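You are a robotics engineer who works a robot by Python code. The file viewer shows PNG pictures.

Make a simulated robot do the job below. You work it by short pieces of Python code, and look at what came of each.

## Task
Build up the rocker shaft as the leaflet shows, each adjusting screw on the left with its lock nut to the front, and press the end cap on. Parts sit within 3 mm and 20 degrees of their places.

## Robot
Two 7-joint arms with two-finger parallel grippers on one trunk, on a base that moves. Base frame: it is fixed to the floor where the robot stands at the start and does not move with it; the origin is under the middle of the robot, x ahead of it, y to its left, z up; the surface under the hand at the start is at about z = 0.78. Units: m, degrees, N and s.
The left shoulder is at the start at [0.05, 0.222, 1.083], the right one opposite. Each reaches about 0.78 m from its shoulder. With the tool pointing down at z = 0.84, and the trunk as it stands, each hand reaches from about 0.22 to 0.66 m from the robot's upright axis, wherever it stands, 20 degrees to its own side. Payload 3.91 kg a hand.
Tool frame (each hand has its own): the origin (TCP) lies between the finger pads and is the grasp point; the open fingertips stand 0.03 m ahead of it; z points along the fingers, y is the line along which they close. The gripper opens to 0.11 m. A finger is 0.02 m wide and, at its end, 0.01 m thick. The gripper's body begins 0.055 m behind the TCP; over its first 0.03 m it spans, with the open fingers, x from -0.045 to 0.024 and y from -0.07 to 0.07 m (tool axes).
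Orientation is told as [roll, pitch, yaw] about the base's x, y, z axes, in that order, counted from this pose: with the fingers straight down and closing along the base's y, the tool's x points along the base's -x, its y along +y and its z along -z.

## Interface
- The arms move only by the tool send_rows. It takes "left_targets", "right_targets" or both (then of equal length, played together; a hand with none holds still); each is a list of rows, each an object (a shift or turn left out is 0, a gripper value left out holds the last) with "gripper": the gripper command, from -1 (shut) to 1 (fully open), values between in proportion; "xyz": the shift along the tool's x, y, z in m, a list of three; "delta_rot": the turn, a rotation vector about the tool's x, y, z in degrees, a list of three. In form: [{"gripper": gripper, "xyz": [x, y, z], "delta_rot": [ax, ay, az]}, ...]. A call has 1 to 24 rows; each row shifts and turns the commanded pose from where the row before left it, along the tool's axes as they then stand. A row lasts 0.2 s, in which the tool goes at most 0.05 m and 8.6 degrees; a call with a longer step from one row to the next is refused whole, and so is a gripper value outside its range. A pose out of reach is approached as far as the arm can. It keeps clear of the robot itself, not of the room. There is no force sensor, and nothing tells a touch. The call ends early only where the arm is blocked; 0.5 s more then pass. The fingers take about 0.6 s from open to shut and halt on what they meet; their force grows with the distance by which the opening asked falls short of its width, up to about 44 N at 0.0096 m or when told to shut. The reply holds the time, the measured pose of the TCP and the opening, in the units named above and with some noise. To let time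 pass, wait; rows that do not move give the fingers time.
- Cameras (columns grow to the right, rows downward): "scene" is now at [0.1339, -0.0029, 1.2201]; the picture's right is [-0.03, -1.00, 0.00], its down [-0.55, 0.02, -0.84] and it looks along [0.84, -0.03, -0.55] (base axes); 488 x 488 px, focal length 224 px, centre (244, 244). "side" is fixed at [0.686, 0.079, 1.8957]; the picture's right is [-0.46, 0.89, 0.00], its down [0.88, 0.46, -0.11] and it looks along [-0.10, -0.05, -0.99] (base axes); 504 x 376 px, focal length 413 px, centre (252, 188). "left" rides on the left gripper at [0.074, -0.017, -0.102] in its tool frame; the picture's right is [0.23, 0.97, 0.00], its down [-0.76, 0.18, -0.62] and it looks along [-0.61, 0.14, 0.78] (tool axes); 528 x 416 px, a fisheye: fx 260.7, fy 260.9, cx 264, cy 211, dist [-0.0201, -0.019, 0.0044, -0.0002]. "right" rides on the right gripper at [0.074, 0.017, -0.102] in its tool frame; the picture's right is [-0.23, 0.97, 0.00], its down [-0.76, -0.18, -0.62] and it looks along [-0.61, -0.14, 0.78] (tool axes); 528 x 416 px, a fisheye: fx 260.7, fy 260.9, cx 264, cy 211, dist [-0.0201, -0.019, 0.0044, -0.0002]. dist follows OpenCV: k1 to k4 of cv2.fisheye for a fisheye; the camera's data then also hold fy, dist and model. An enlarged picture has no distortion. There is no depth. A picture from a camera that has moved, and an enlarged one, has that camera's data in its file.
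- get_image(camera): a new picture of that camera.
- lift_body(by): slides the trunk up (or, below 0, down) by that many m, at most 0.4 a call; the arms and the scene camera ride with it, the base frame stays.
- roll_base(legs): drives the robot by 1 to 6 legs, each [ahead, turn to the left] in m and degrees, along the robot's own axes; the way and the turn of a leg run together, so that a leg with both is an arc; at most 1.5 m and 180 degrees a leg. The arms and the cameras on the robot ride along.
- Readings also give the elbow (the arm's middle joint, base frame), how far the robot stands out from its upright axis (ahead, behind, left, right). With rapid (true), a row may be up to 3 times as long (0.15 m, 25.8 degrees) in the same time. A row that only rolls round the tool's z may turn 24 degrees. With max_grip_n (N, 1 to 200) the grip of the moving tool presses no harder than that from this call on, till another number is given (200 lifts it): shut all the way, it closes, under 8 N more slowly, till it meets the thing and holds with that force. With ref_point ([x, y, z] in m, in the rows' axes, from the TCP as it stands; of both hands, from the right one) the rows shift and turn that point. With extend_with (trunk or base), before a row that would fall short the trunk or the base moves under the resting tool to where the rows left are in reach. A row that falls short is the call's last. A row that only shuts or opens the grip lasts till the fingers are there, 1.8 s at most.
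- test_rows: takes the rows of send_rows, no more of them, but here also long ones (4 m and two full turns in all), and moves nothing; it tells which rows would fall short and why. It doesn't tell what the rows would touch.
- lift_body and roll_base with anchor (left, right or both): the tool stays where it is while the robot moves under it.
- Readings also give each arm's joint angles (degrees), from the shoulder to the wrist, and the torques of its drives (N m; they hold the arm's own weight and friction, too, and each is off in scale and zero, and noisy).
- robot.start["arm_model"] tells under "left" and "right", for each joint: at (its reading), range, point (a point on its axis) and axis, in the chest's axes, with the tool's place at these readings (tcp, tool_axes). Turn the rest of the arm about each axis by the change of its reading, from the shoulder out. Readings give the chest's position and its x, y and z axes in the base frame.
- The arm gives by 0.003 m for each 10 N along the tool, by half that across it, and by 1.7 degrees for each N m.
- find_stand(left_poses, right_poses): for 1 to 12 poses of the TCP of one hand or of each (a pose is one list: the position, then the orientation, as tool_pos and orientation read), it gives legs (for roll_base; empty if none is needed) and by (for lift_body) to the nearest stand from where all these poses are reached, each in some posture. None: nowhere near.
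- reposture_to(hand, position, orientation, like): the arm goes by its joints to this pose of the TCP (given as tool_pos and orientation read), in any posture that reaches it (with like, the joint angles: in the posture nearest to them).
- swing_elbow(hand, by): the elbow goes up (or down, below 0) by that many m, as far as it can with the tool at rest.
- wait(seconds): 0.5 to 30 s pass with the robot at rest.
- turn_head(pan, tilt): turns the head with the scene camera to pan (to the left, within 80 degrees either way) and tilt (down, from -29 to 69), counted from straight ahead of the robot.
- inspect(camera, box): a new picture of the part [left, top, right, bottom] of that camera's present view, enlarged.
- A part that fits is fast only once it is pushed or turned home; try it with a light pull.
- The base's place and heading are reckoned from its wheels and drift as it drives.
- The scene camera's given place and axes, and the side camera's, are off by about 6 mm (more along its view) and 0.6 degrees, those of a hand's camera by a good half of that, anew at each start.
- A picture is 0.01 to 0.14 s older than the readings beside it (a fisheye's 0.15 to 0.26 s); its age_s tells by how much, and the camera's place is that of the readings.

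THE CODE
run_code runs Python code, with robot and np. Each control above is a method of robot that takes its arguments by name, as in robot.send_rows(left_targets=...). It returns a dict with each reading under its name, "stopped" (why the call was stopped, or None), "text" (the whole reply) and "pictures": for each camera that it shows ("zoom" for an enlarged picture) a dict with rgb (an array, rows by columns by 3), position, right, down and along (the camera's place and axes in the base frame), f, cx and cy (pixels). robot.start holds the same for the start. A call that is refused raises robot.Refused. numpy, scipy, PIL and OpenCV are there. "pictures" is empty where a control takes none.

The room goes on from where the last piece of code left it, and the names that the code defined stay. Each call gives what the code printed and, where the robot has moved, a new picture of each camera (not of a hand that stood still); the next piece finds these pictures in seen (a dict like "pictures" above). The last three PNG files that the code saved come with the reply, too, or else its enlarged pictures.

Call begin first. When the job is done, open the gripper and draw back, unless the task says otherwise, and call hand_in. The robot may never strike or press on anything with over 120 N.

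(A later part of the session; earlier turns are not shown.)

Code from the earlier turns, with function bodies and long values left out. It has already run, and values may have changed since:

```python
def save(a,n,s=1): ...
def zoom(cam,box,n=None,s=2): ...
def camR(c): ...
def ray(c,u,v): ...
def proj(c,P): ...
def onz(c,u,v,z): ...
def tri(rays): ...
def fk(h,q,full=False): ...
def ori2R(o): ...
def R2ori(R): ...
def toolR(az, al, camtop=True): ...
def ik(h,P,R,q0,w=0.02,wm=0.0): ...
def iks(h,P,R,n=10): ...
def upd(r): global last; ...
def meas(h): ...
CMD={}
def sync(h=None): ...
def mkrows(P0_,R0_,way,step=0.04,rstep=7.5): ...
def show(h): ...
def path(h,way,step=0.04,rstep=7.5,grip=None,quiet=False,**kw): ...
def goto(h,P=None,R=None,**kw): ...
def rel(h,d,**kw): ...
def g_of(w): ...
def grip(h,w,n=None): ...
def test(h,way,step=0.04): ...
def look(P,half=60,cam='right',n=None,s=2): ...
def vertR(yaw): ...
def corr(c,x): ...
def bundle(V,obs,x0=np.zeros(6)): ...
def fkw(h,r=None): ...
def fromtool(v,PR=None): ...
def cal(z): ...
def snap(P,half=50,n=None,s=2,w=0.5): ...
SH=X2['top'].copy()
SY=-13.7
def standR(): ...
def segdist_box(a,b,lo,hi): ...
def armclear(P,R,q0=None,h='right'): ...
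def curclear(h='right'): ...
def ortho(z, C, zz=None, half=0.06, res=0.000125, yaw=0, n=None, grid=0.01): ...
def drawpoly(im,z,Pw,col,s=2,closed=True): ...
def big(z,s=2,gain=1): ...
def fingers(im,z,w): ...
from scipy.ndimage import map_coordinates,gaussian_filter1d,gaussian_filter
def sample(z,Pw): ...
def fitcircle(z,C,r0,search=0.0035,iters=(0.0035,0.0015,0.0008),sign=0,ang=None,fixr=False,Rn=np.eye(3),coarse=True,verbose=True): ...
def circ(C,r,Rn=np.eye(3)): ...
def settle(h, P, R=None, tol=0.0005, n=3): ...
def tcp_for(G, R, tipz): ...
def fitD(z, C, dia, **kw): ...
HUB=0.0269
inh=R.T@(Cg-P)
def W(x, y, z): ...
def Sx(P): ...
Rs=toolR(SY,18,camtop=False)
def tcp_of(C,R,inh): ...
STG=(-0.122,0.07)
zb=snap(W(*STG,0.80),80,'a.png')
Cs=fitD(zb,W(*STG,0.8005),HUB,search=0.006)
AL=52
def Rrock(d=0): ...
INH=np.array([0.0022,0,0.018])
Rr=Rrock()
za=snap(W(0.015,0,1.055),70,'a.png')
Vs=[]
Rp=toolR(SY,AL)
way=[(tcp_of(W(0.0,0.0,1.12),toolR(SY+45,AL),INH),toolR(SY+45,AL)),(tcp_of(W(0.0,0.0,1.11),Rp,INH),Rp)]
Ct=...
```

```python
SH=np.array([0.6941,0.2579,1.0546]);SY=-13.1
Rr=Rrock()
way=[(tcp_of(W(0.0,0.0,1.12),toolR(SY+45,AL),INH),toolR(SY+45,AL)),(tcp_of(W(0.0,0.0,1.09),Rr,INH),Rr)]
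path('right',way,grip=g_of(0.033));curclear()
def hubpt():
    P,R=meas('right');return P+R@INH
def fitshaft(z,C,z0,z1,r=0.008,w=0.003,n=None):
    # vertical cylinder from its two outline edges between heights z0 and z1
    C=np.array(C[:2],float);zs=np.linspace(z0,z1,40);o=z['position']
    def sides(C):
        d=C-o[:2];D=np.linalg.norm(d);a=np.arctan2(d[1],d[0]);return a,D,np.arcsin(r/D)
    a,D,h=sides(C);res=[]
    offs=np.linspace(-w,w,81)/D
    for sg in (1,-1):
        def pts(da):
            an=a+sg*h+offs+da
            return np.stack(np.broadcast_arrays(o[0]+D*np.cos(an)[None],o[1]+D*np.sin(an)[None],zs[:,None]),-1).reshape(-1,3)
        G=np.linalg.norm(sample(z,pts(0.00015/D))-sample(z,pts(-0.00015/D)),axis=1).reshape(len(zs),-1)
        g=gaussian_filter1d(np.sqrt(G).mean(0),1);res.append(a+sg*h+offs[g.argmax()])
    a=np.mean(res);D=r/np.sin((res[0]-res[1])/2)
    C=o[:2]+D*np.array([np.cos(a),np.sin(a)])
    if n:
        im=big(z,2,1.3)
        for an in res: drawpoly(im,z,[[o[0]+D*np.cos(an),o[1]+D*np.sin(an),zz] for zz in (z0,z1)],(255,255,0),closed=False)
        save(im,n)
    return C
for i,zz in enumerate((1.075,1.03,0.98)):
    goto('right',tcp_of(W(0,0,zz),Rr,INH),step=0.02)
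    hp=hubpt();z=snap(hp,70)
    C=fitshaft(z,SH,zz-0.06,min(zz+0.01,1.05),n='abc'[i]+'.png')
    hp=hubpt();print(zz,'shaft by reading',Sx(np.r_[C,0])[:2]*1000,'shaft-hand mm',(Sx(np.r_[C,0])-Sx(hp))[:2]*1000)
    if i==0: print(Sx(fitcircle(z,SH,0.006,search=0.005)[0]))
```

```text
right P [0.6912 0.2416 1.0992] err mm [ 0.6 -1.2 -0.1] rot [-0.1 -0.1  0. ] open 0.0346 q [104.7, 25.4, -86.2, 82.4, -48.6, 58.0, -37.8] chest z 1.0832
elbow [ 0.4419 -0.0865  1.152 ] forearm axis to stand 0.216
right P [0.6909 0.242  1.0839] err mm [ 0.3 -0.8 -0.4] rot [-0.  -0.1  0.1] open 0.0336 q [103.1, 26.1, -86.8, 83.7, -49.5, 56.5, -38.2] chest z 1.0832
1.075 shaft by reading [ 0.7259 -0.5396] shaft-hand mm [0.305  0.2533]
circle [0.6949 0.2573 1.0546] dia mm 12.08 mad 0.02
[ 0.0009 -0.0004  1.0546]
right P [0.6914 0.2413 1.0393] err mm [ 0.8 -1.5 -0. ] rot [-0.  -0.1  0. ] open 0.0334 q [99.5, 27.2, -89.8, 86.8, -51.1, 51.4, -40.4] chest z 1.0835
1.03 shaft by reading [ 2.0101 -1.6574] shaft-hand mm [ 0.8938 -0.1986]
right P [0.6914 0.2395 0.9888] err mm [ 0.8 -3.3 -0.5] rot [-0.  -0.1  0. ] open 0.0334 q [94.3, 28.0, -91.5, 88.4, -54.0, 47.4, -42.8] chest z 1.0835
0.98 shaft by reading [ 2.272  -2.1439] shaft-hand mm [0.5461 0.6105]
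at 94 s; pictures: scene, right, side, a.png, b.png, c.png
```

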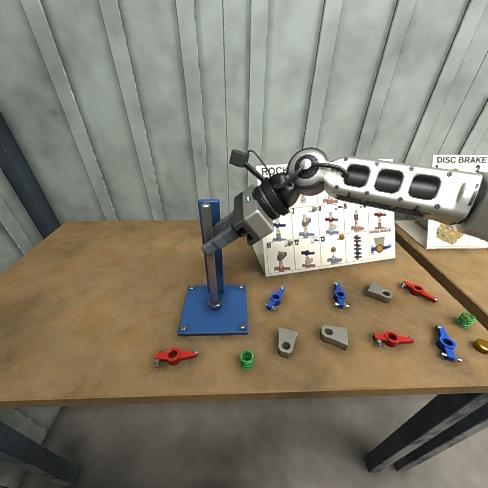

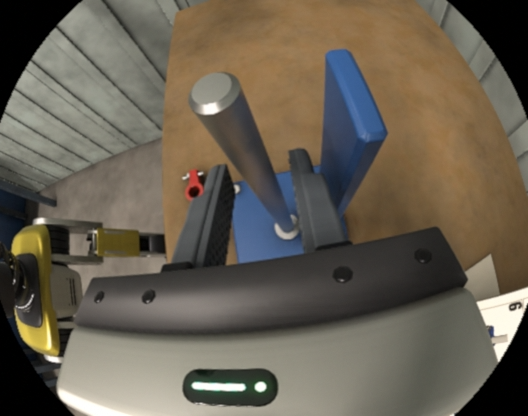

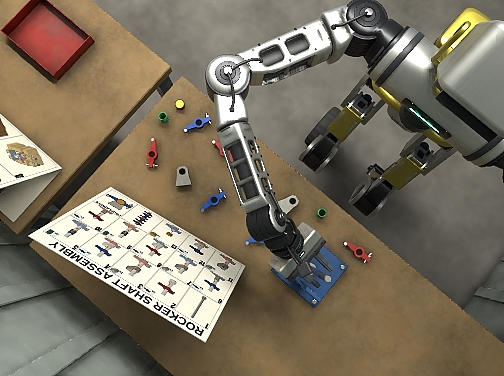

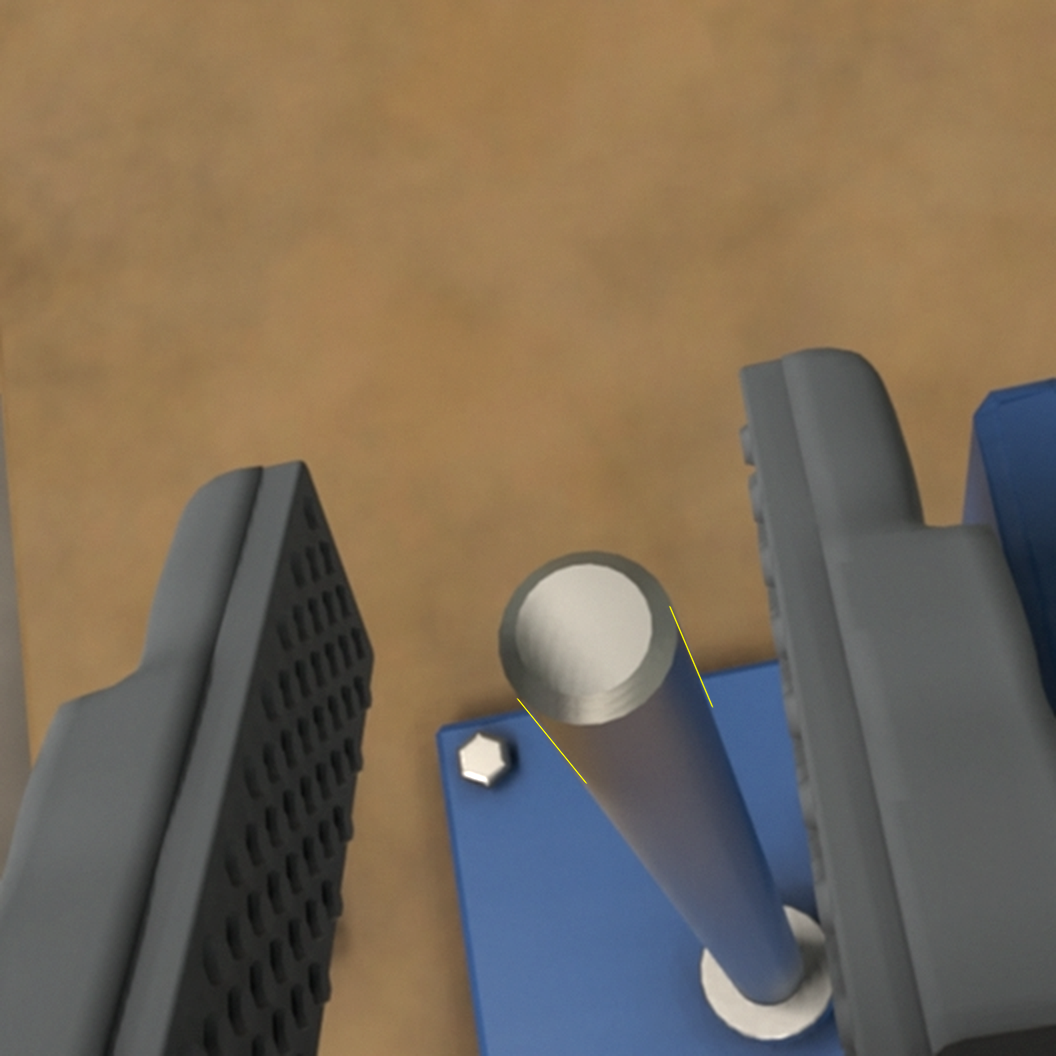

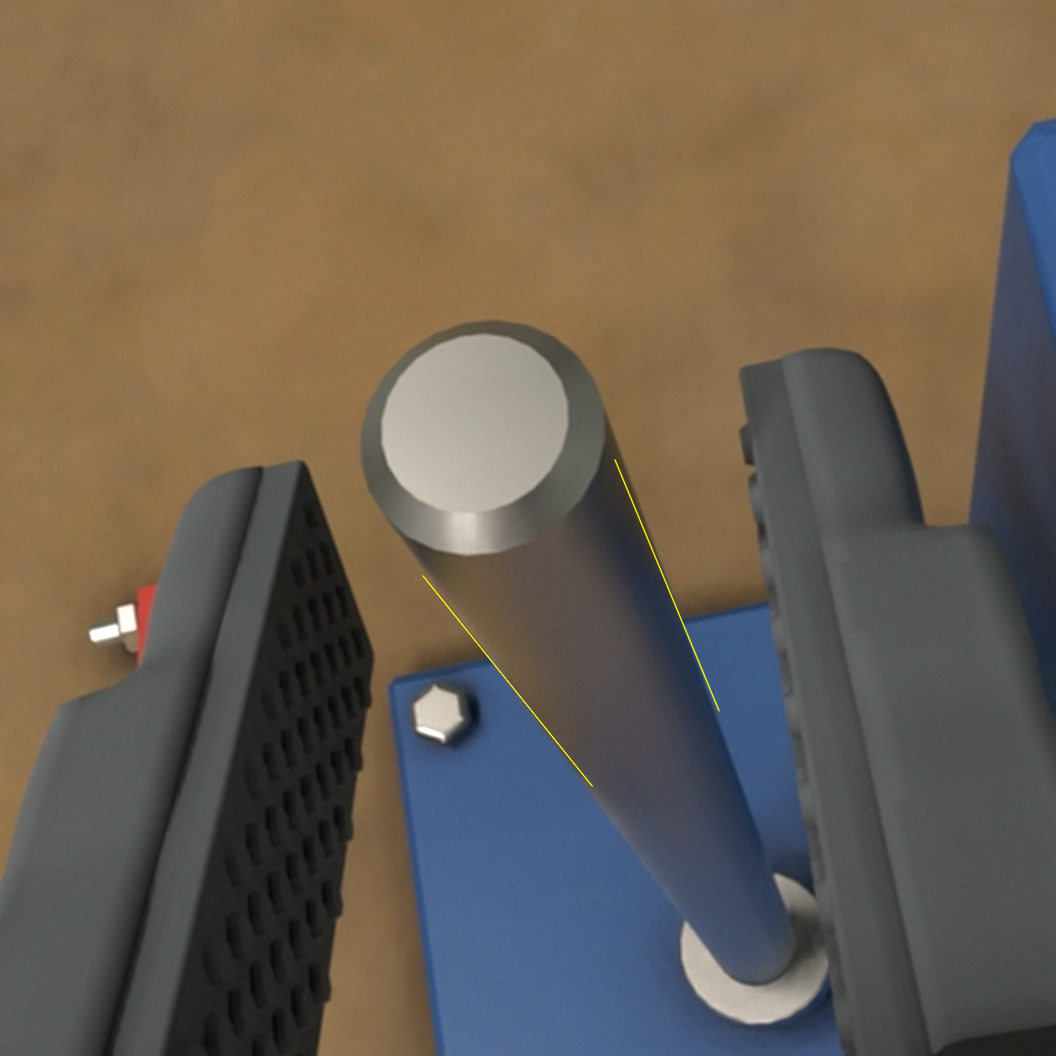

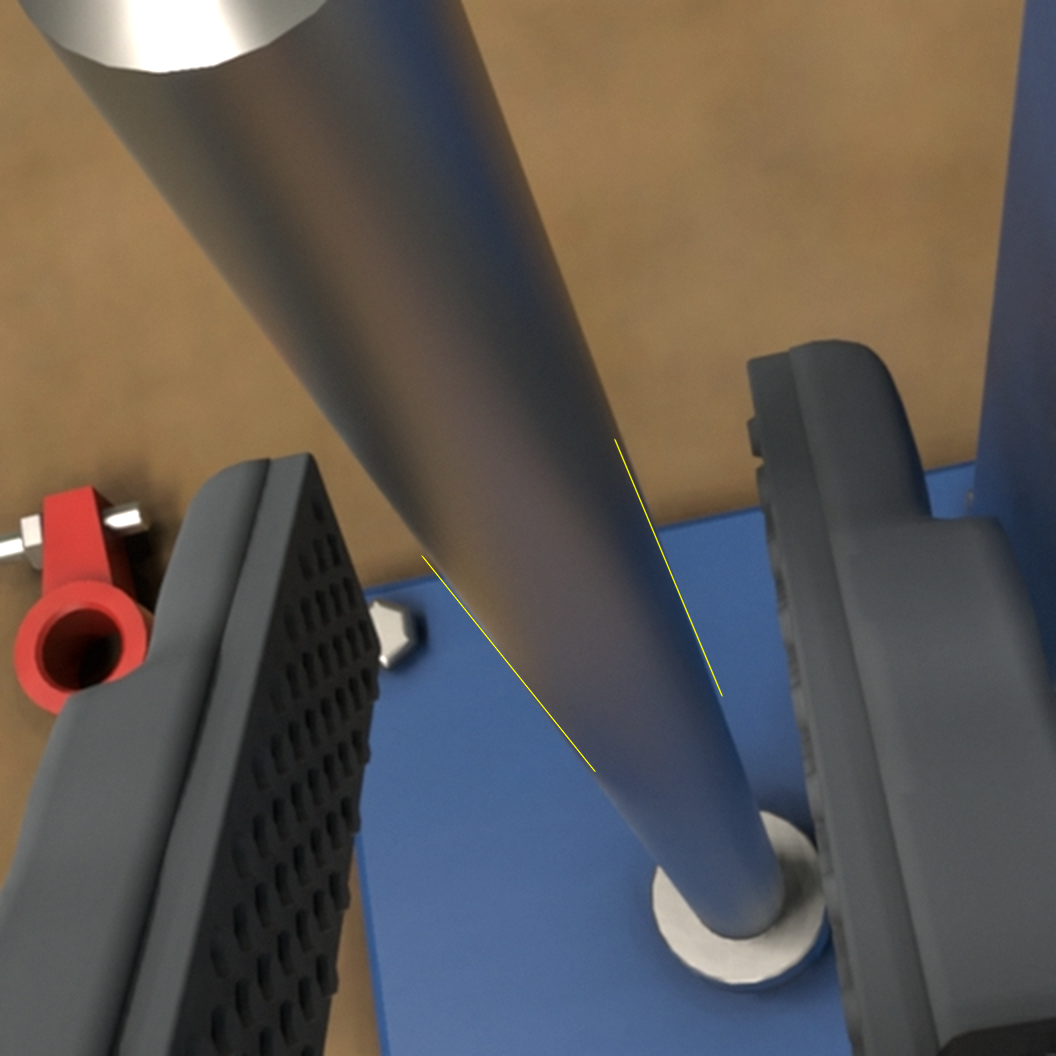

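```python
Vc=[]
for i,zz in enumerate((0.93,0.88,0.84)):
    goto('right',tcp_of(W(0,0,zz),Rr,INH),step=0.02)
    hp=hubpt();z=snap(hp,70);Vc.append(z)
    C=fitshaft(z,SH,max(zz-0.05,0.825),zz+0.03,n='abc'[i]+'.png')
    hp=hubpt();print(zz,'shaft by reading',Sx(np.r_[C,0])[:2]*1000,'shaft-hand mm',(Sx(np.r_[C,0])-Sx(hp))[:2]*1000)
    for zc in (0.806,0.809,0.812):
        Cc,rc=fitcircle(z,np.r_[C,zc],0.015,search=0.003,ang=np.arange(150,370,4.),verbose=False);print('  ',zc,(Sx(Cc)-Sx(np.r_[C,0]))[:2]*1000,rc*2000)
curclear()
zz=zoom('scene',[170,190,400,360],'c.png')
```

```text
right P [0.6916 0.2448 0.9417] err mm [1.  2.  2.4] rot [-0.  -0.1  0. ] open 0.0334 q [88.9, 27.4, -93.2, 88.2, -56.5, 43.6, -45.7] chest z 1.0835
0.93 shaft by reading [1.3464 0.7893] shaft-hand mm [ 1.1479 -1.1383]
   0.806 [-1.6218 -0.808 ] 29.623988587559463
   0.809 [-1.4238 -1.3348] 29.374443779153726
   0.812 [-1.0409 -1.7603] 29.346586403420954
right P [0.6908 0.2418 0.8901] err mm [ 0.2 -1.   0.8] rot [-0.  -0.1  0. ] open 0.0334 q [83.5, 27.1, -95.4, 86.6, -57.2, 40.1, -50.8] chest z 1.0842
0.88 shaft by reading [ 1.7186 -1.7383] shaft-hand mm [ 1.2751 -0.8481]
   0.806 [-1.2368  2.3353] 30.67820991355266
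   0.809 [-0.9437  1.5764] 30.227422076283336
   0.812 [-0.648   0.7872] 29.775514431370755
right P [0.6914 0.2434 0.849 ] err mm [ 0.8  0.6 -0.3] rot [-0.  -0.1  0.1] open 0.0334 q [78.3, 25.8, -95.6, 83.6, -58.2, 38.3, -55.0] chest z 1.0842
0.84 shaft by reading [1.344  0.7955] shaft-hand mm [0.6334 0.1862]
   0.806 [-0.7096  0.2412] 30.812264807381247
   0.809 [-0.456  -0.8908] 29.915291496899247
   0.812 [ 0.0273 -1.669 ] 29.678433752482494
elbow [ 0.4462 -0.092   1.0281] forearm axis to stand 0.143
at 98 s; pictures: scene, right, side, a.png, b.png, c.png
```

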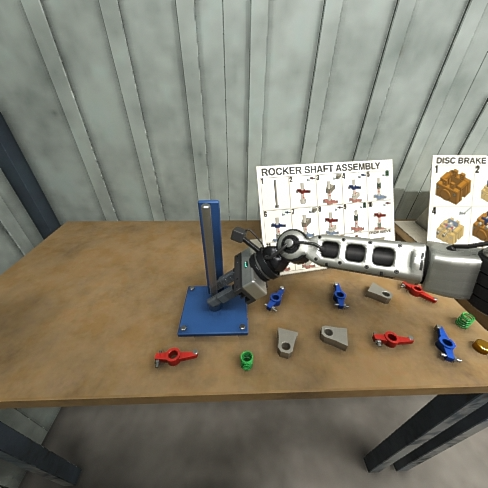

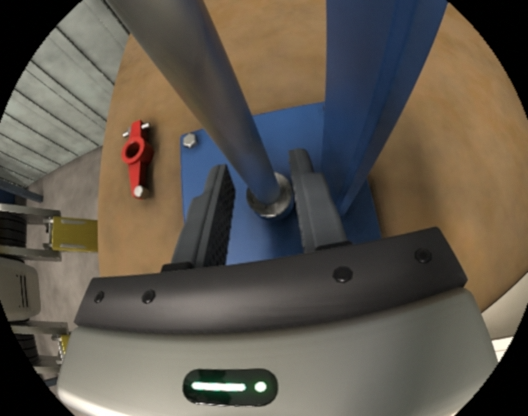

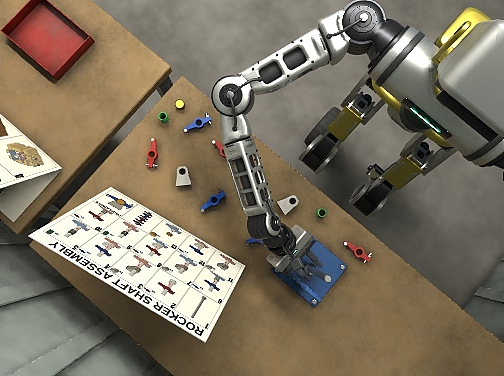

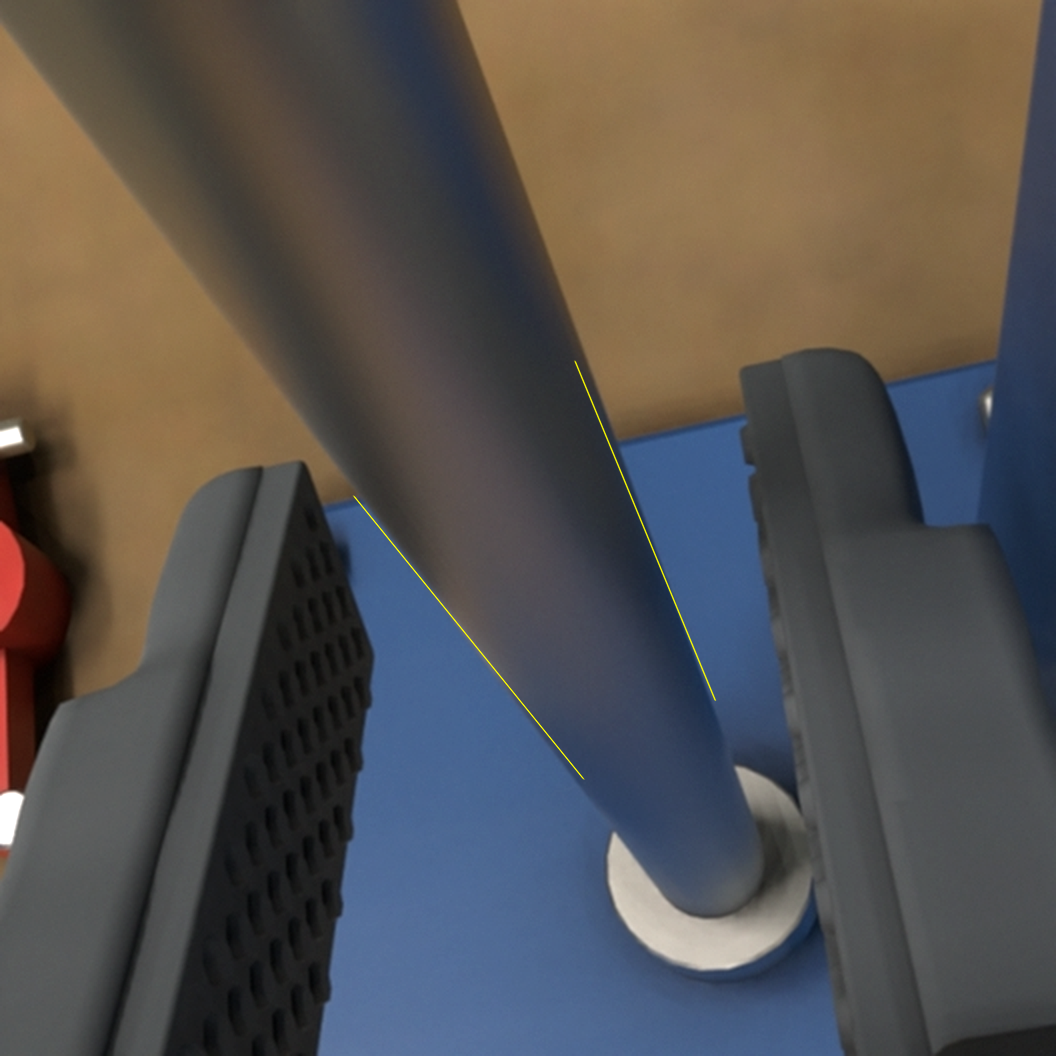

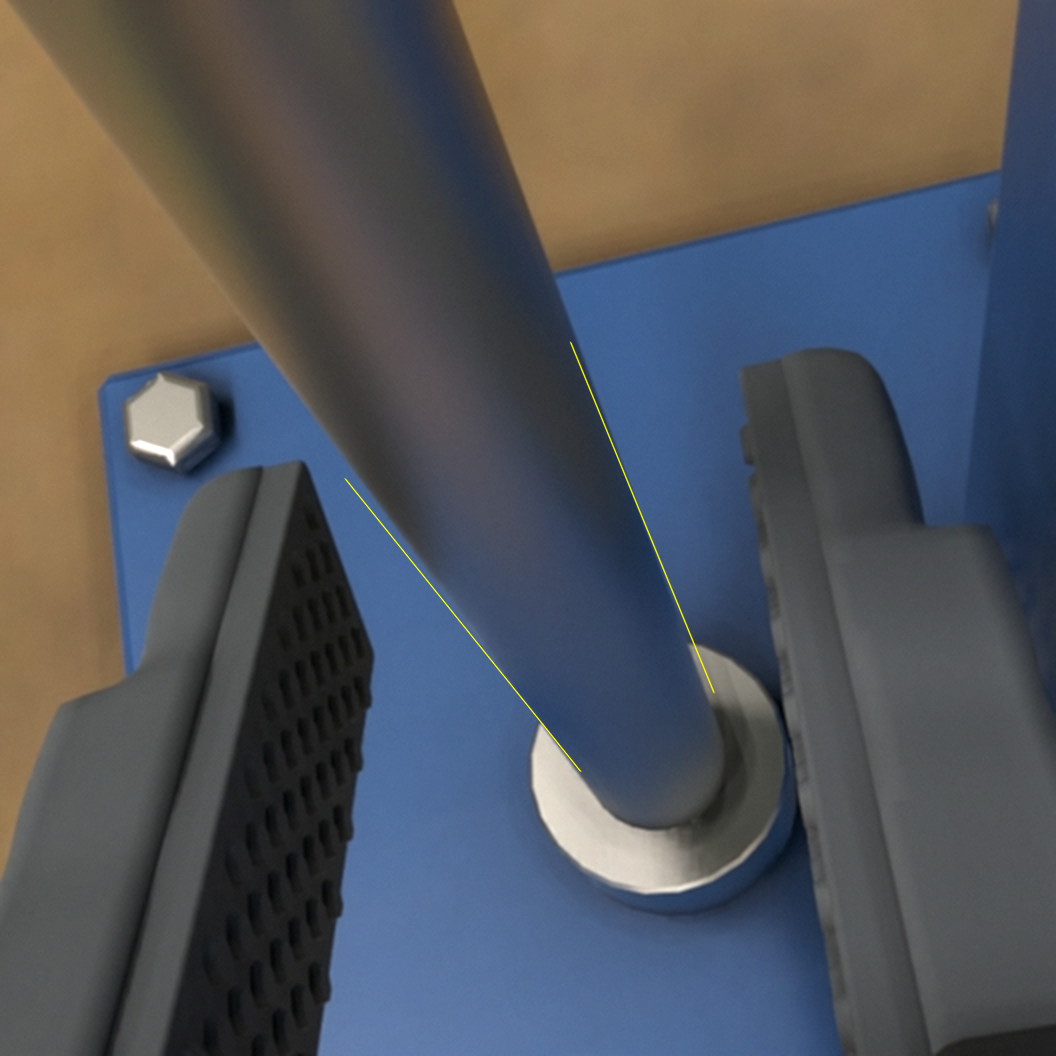

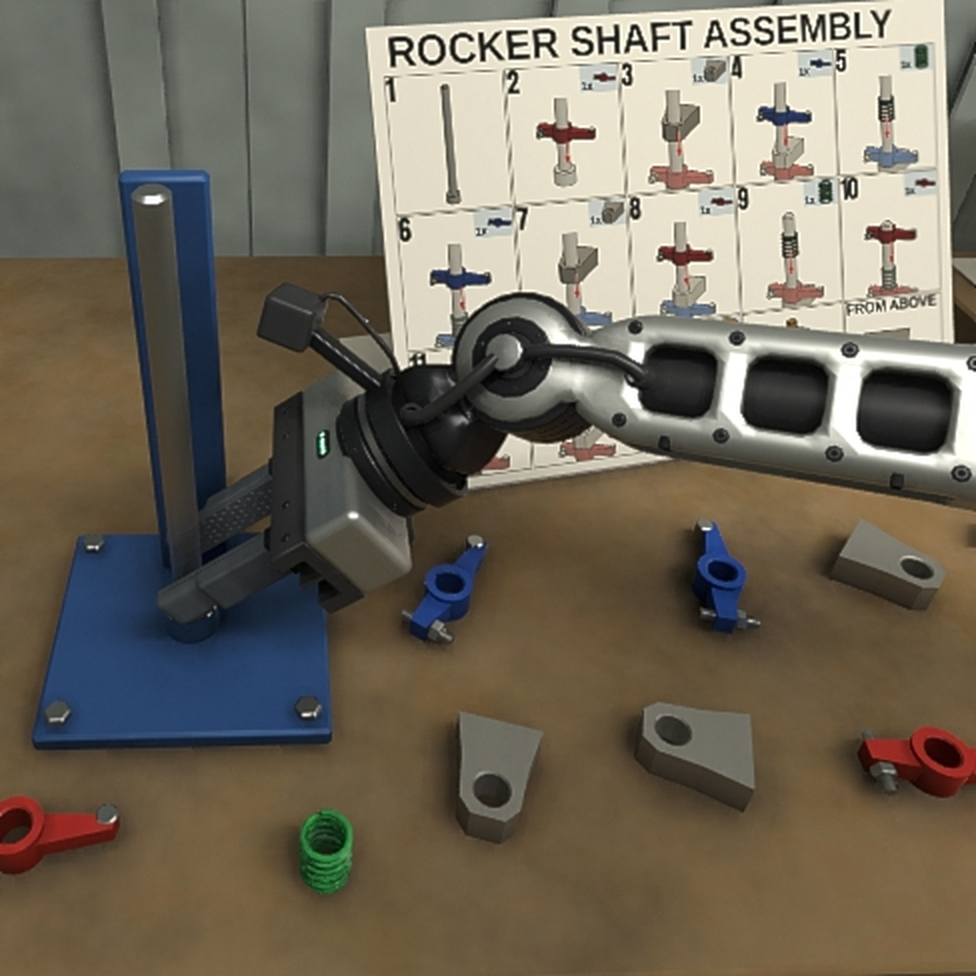

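```python
def inhand(z,C):
    P,R=z['tool'];return R.T@(np.array(C)-P)
def azv(a): return np.array([np.cos(np.radians(a)),np.sin(np.radians(a)),0])
def meas_rocker(z,C0,screw,search=0.006,n=None):
    C,_=fitcircle(z,C0,HUB/2,search=search,verbose=False)
    C=fitD(z,C,HUB,search=0.001)
    Pp=C+0.0409*azv(screw+180+7.9)+[0,0,-0.0025]
    Pp,rp=fitcircle(z,Pp,0.0042,search=0.004,verbose=False)
    d=Pp-C;a=(np.degrees(np.arctan2(d[1],d[0]))-7.9-180-screw+180)%360-180+screw
    print('hub',Sx(C),'screw dir (stand) %.1f'%(a-SY),'pad dist %.1f dia %.1f'%(np.linalg.norm(d[:2])*1000,rp*2000),'in hand mm',np.round(inhand(z,C)*1000,1))
    if n:
        im=big(z,2,1.3);drawpoly(im,z,circ(C,HUB/2),(255,255,0));drawpoly(im,z,circ(Pp,rp),(0,255,255));save(im,n)
    return C,a
def hubto(x,y,z,R=None,inh_=None):
    R=Rr if R is None else R
    return (tcp_of(W(x,y,z),R,INH if inh_ is None else inh_),R)
way=[hubto(0,-0.06,0.86),hubto(-0.03,-0.07,0.92),hubto(-0.122,-0.05,0.92),hubto(-0.122,0.07,0.88),hubto(-0.122,0.07,0.83)]
test('right',way+[hubto(-0.122,0.07,0.80)])
path('right',way[:1],step=0.02)
path('right',way[1:],step=0.035,grip=g_of(0.045));curclear()
z=snap(W(-0.122,0.06,0.80),80)
C,a=meas_rocker(z,W(-0.122,0.07,0.8003),SY+90,n='a.png')
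zz=zoom('scene',[120,260,320,400],'c.png')
```

```text
every row is in reach
right P [0.6764 0.1861 0.8671] err mm [-0.6  1.8 -2.2] rot [-0.  -0.1  0. ] open 0.0334 q [78.9, 35.7, -92.9, 88.9, -56.1, 43.3, -58.5] chest z 1.0842
right P [0.5902 0.3401 0.8392] err mm [ 2.6  1.5 -0.1] rot [-0.  -0.1  0.1] open 0.0455 q [90.1, 17.7, -114.2, 106.0, -94.8, 14.8, -2.7] chest z 1.0786
elbow [ 0.473  -0.0585  1.0713] forearm axis to stand 0.132
circle [0.5964 0.3516 0.8003] dia mm 26.71 mad 0.03
hub [-0.1165  0.0695  0.7992] screw dir (stand) 90.6 pad dist 41.3 dia 8.5 in hand mm [-23.4   3.1  34.9]
at 102 s; pictures: scene, right, side, a.png, c.png
```

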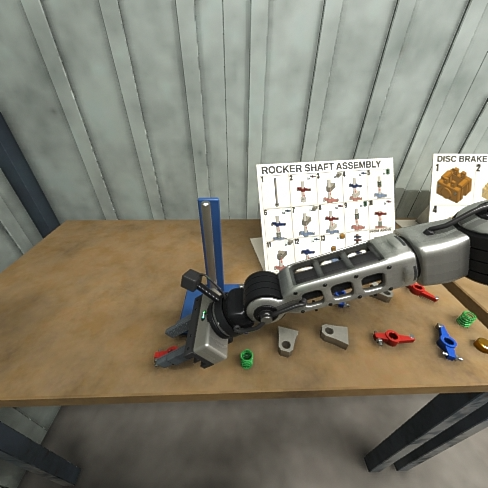

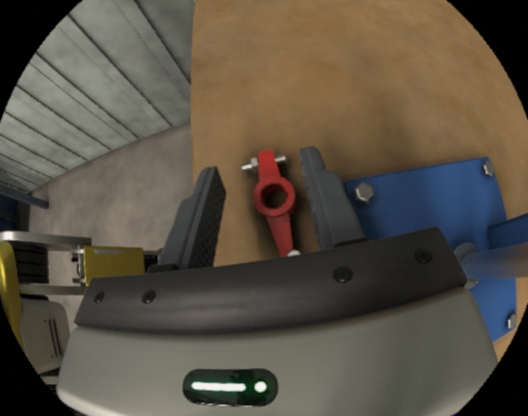

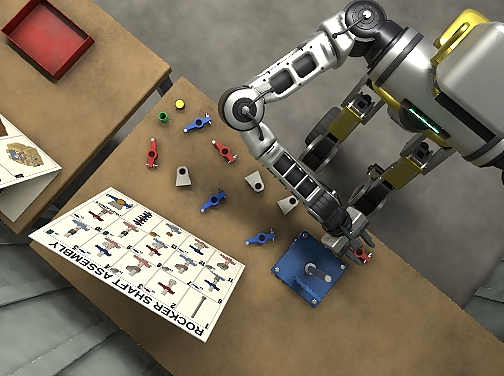

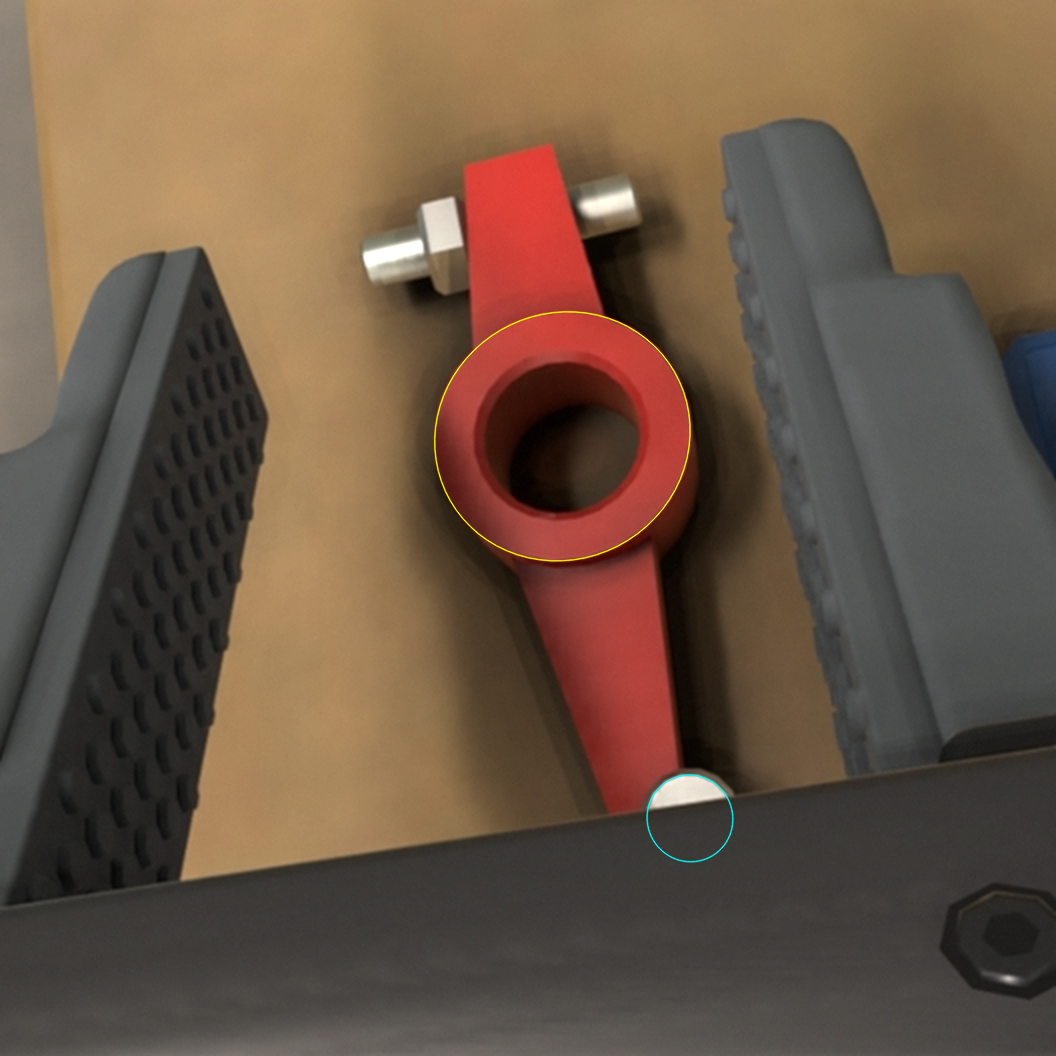

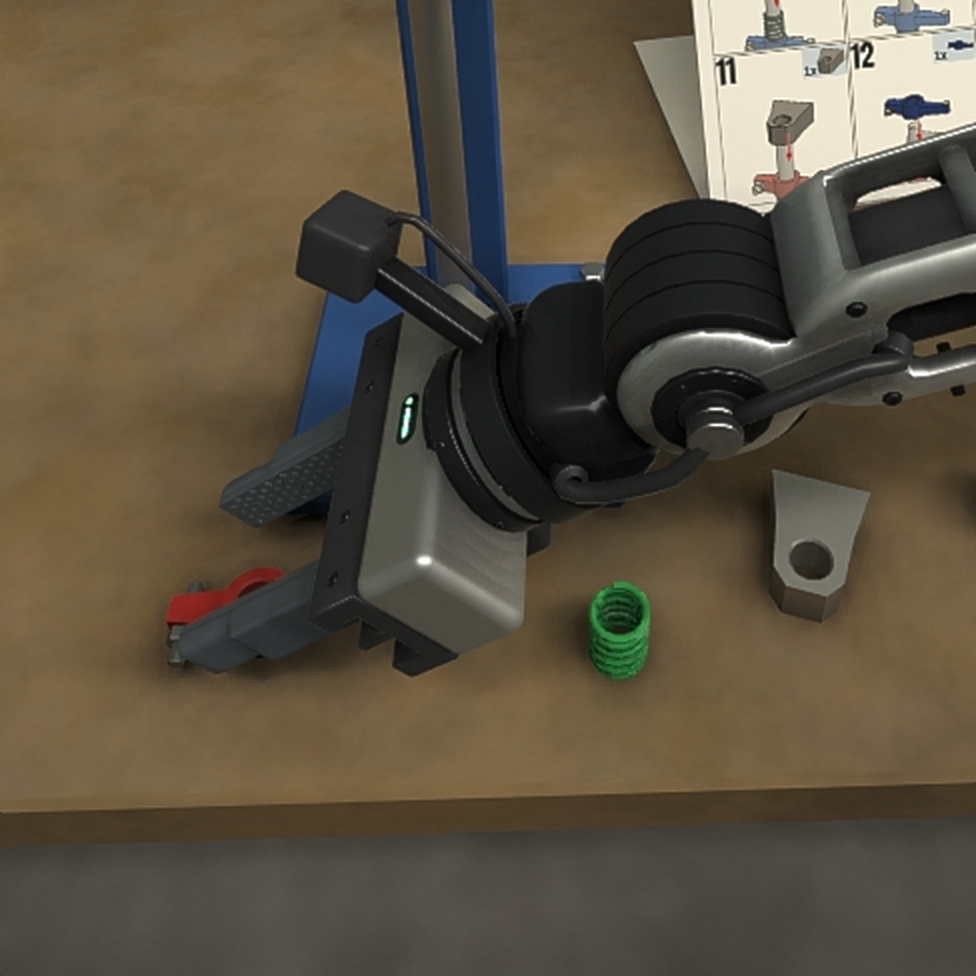

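```python
def servo_to(z,C,inh_=None,dz=0,**kw):
    # shift the command so that the seen point C comes to inh_ in the hand
    P,R=z['tool'];d=np.array(C)-(P+R@(INH if inh_ is None else inh_))+[0,0,dz]
    rel('right',d,**kw);return d
servo_to(z,C,dz=0.006,step=0.012)
z=snap(C,70);C,a=meas_rocker(z,C,SY+90)
servo_to(z,C,step=0.004)
z=snap(C,70);C,a=meas_rocker(z,C,SY+90)
grip('right',0.0,40)
z=snap(C,70);C,a=meas_rocker(z,C,SY+90)
rel('right',[0,0,0.04],step=0.02)
z=snap(hubpt(),70);C,a=meas_rocker(z,hubpt(),SY+90,n='a.png')
zz=zoom('scene',[130,300,230,380],'c.png')
```

```text
right P [0.592  0.3355 0.8152] err mm [1.8 0.1 0.4] rot [-0.  -0.1  0. ] open 0.0455 q [87.1, 17.5, -115.5, 103.9, -95.5, 13.2, -5.1] chest z 1.0786
circle [0.5976 0.3514 0.7992] dia mm 26.93 mad 0.03
hub [-0.1152  0.0691  0.7993] screw dir (stand) 90.6 pad dist 41.3 dia 8.5 in hand mm [-2.1  2.1 22.8]
right P [0.5929 0.3355 0.8077] err mm [ 0.4 -0.5 -0.8] rot [-0.  -0.1  0. ] open 0.0455 q [87.3, 16.8, -117.0, 102.7, -93.3, 11.7, -7.1] chest z 1.0786
circle [0.5962 0.3519 0.7993] dia mm 26.87 mad 0.03
hub [-0.1167  0.0694  0.7992] screw dir (stand) 90.7 pad dist 41.1 dia 8.1 in hand mm [ 3.4 -0.4 18.4]
opening 0.026
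circle [0.5971 0.3517 0.7992] dia mm 26.89 mad 0.05
hub [-0.1158  0.0693  0.7991] screw dir (stand) 90.7 pad dist 41.1 dia 8.2 in hand mm [ 3.3  0.6 18.4]
right P [0.5932 0.3348 0.8473] err mm [ 0.7 -1.2 -1.2] rot [-0.1 -0.1 -0.1] open 0.026 q [91.5, 18.4, -114.1, 106.4, -91.0, 15.1, -5.5] chest z 1.0786
circle [0.5977 0.351  0.8376] dia mm 26.95 mad 0.05
hub [-0.115   0.0687  0.8379] screw dir (stand) 90.4 pad dist 41.5 dia 8.6 in hand mm [ 3.1  0.6 18.8]
at 107 s; pictures: scene, right, side, a.png, c.png
```

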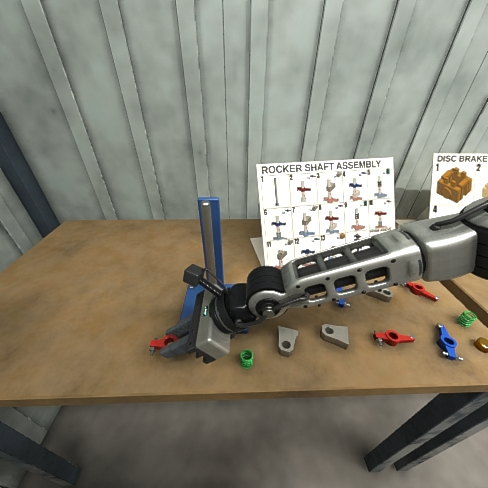

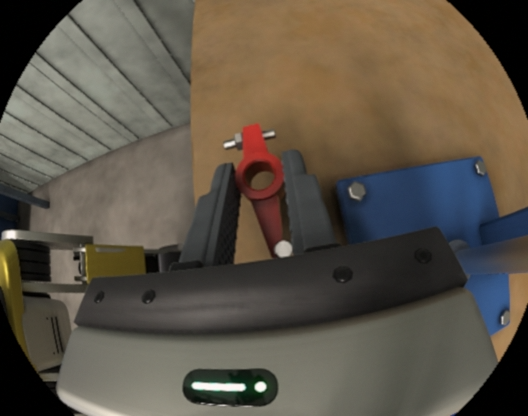

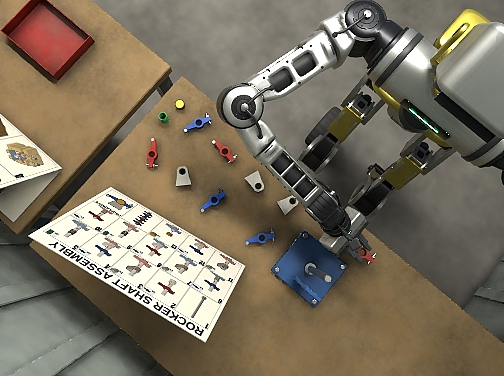

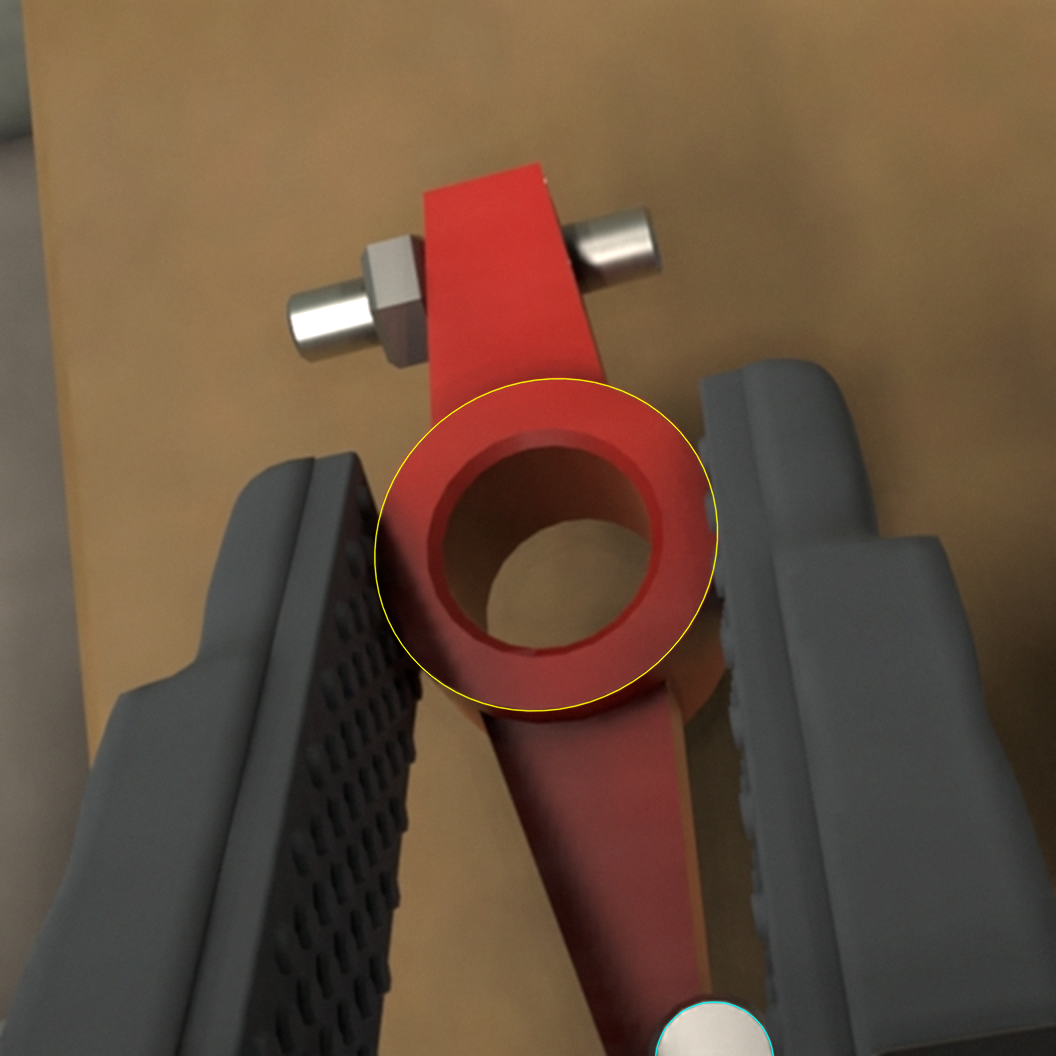

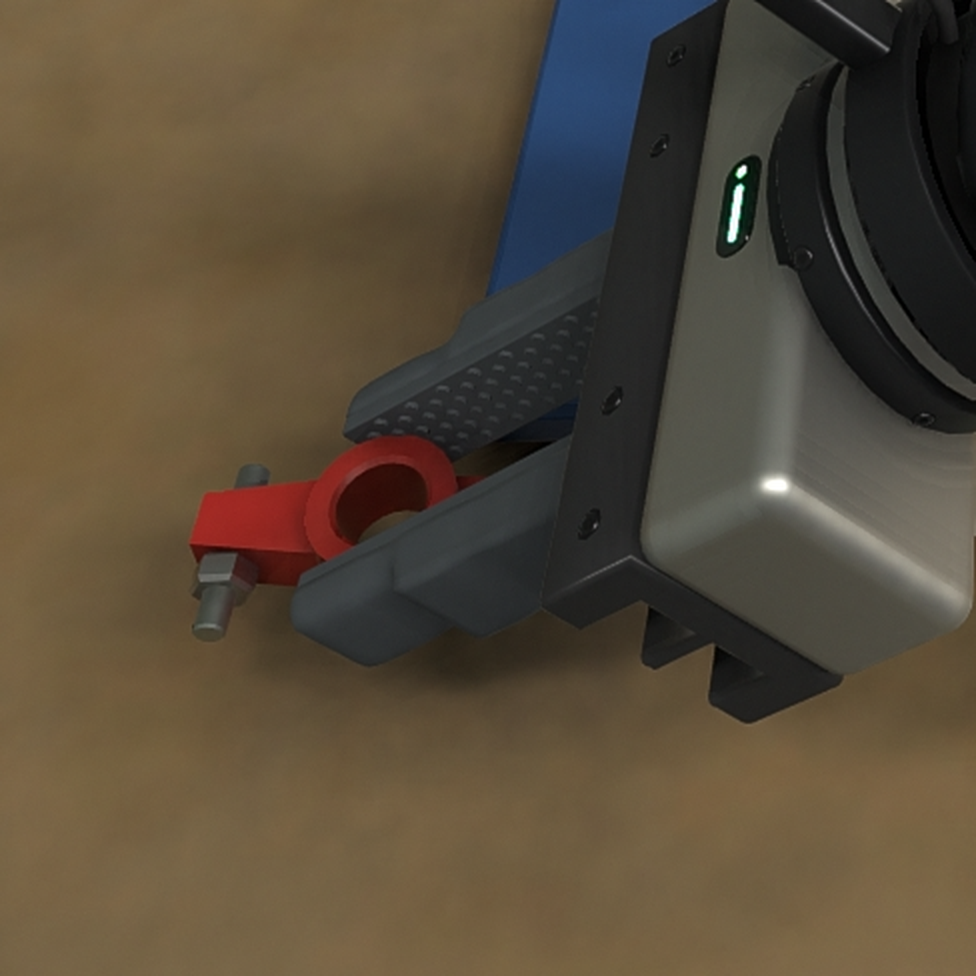

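```python
INH=np.array([0.0022,0.0006,0.018])
inh=inhand(z,C)
SH[:2]=W(0.0007,0,0)[:2]
ZT=1.0546
def to_shaft(inh,hgt,R=None,gap=0.006):
    R=Rr if R is None else R
    way=[hubto(-0.125,0.03,0.92,None,inh),hubto(-0.125,0.0,ZT+hgt+0.03,None,inh),hubto(-0.04,0,ZT+hgt+0.03,R,inh),hubto(0,0,ZT+hgt+0.025,R,inh)]
    path('right',way,step=0.035)
    path('right',[hubto(0,0,ZT+hgt+gap,R,inh)],step=0.01)
to_shaft(inh,0.02)
z=snap(hubpt(),45);C,a=meas_rocker(z,hubpt(),SY+90)
im=big(z,2,1.3);drawpoly(im,z,circ(C,HUB/2),(255,255,0))
for zz,r in ((ZT,0.006),(ZT-0.002,0.008)): drawpoly(im,z,circ(np.r_[C[:2],zz+C[2]-(ZT+0.026)],r),(0,255,0))
drawpoly(im,z,circ(C-[0,0,0.02],0.0084),(0,255,255))
save(im,'a.png')
zz=zoom('scene',[170,160,250,240],'c.png')
```

```text
right P [0.692  0.2416 1.1095] err mm [ 1.6 -0.   0.8] rot [-0.1 -0.1 -0.1] open 0.026 q [105.0, 24.9, -84.9, 81.2, -48.8, 59.4, -37.2] chest z 1.0822
right P [0.6919 0.2412 1.089 ] err mm [ 1.5 -0.4 -0.7] rot [-0.1 -0.1 -0.1] open 0.026 q [103.2, 26.0, -85.7, 83.4, -50.0, 57.4, -37.5] chest z 1.0823
circle [0.6957 0.2576 1.0807] dia mm 26.93 mad 0.04
hub [0.0009 0.     1.0808] screw dir (stand) 95.0 pad dist 43.8 dia 8.4 in hand mm [ 3.   0.6 18.9]
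at 112 s; pictures: scene, right, side, a.png, c.png
```

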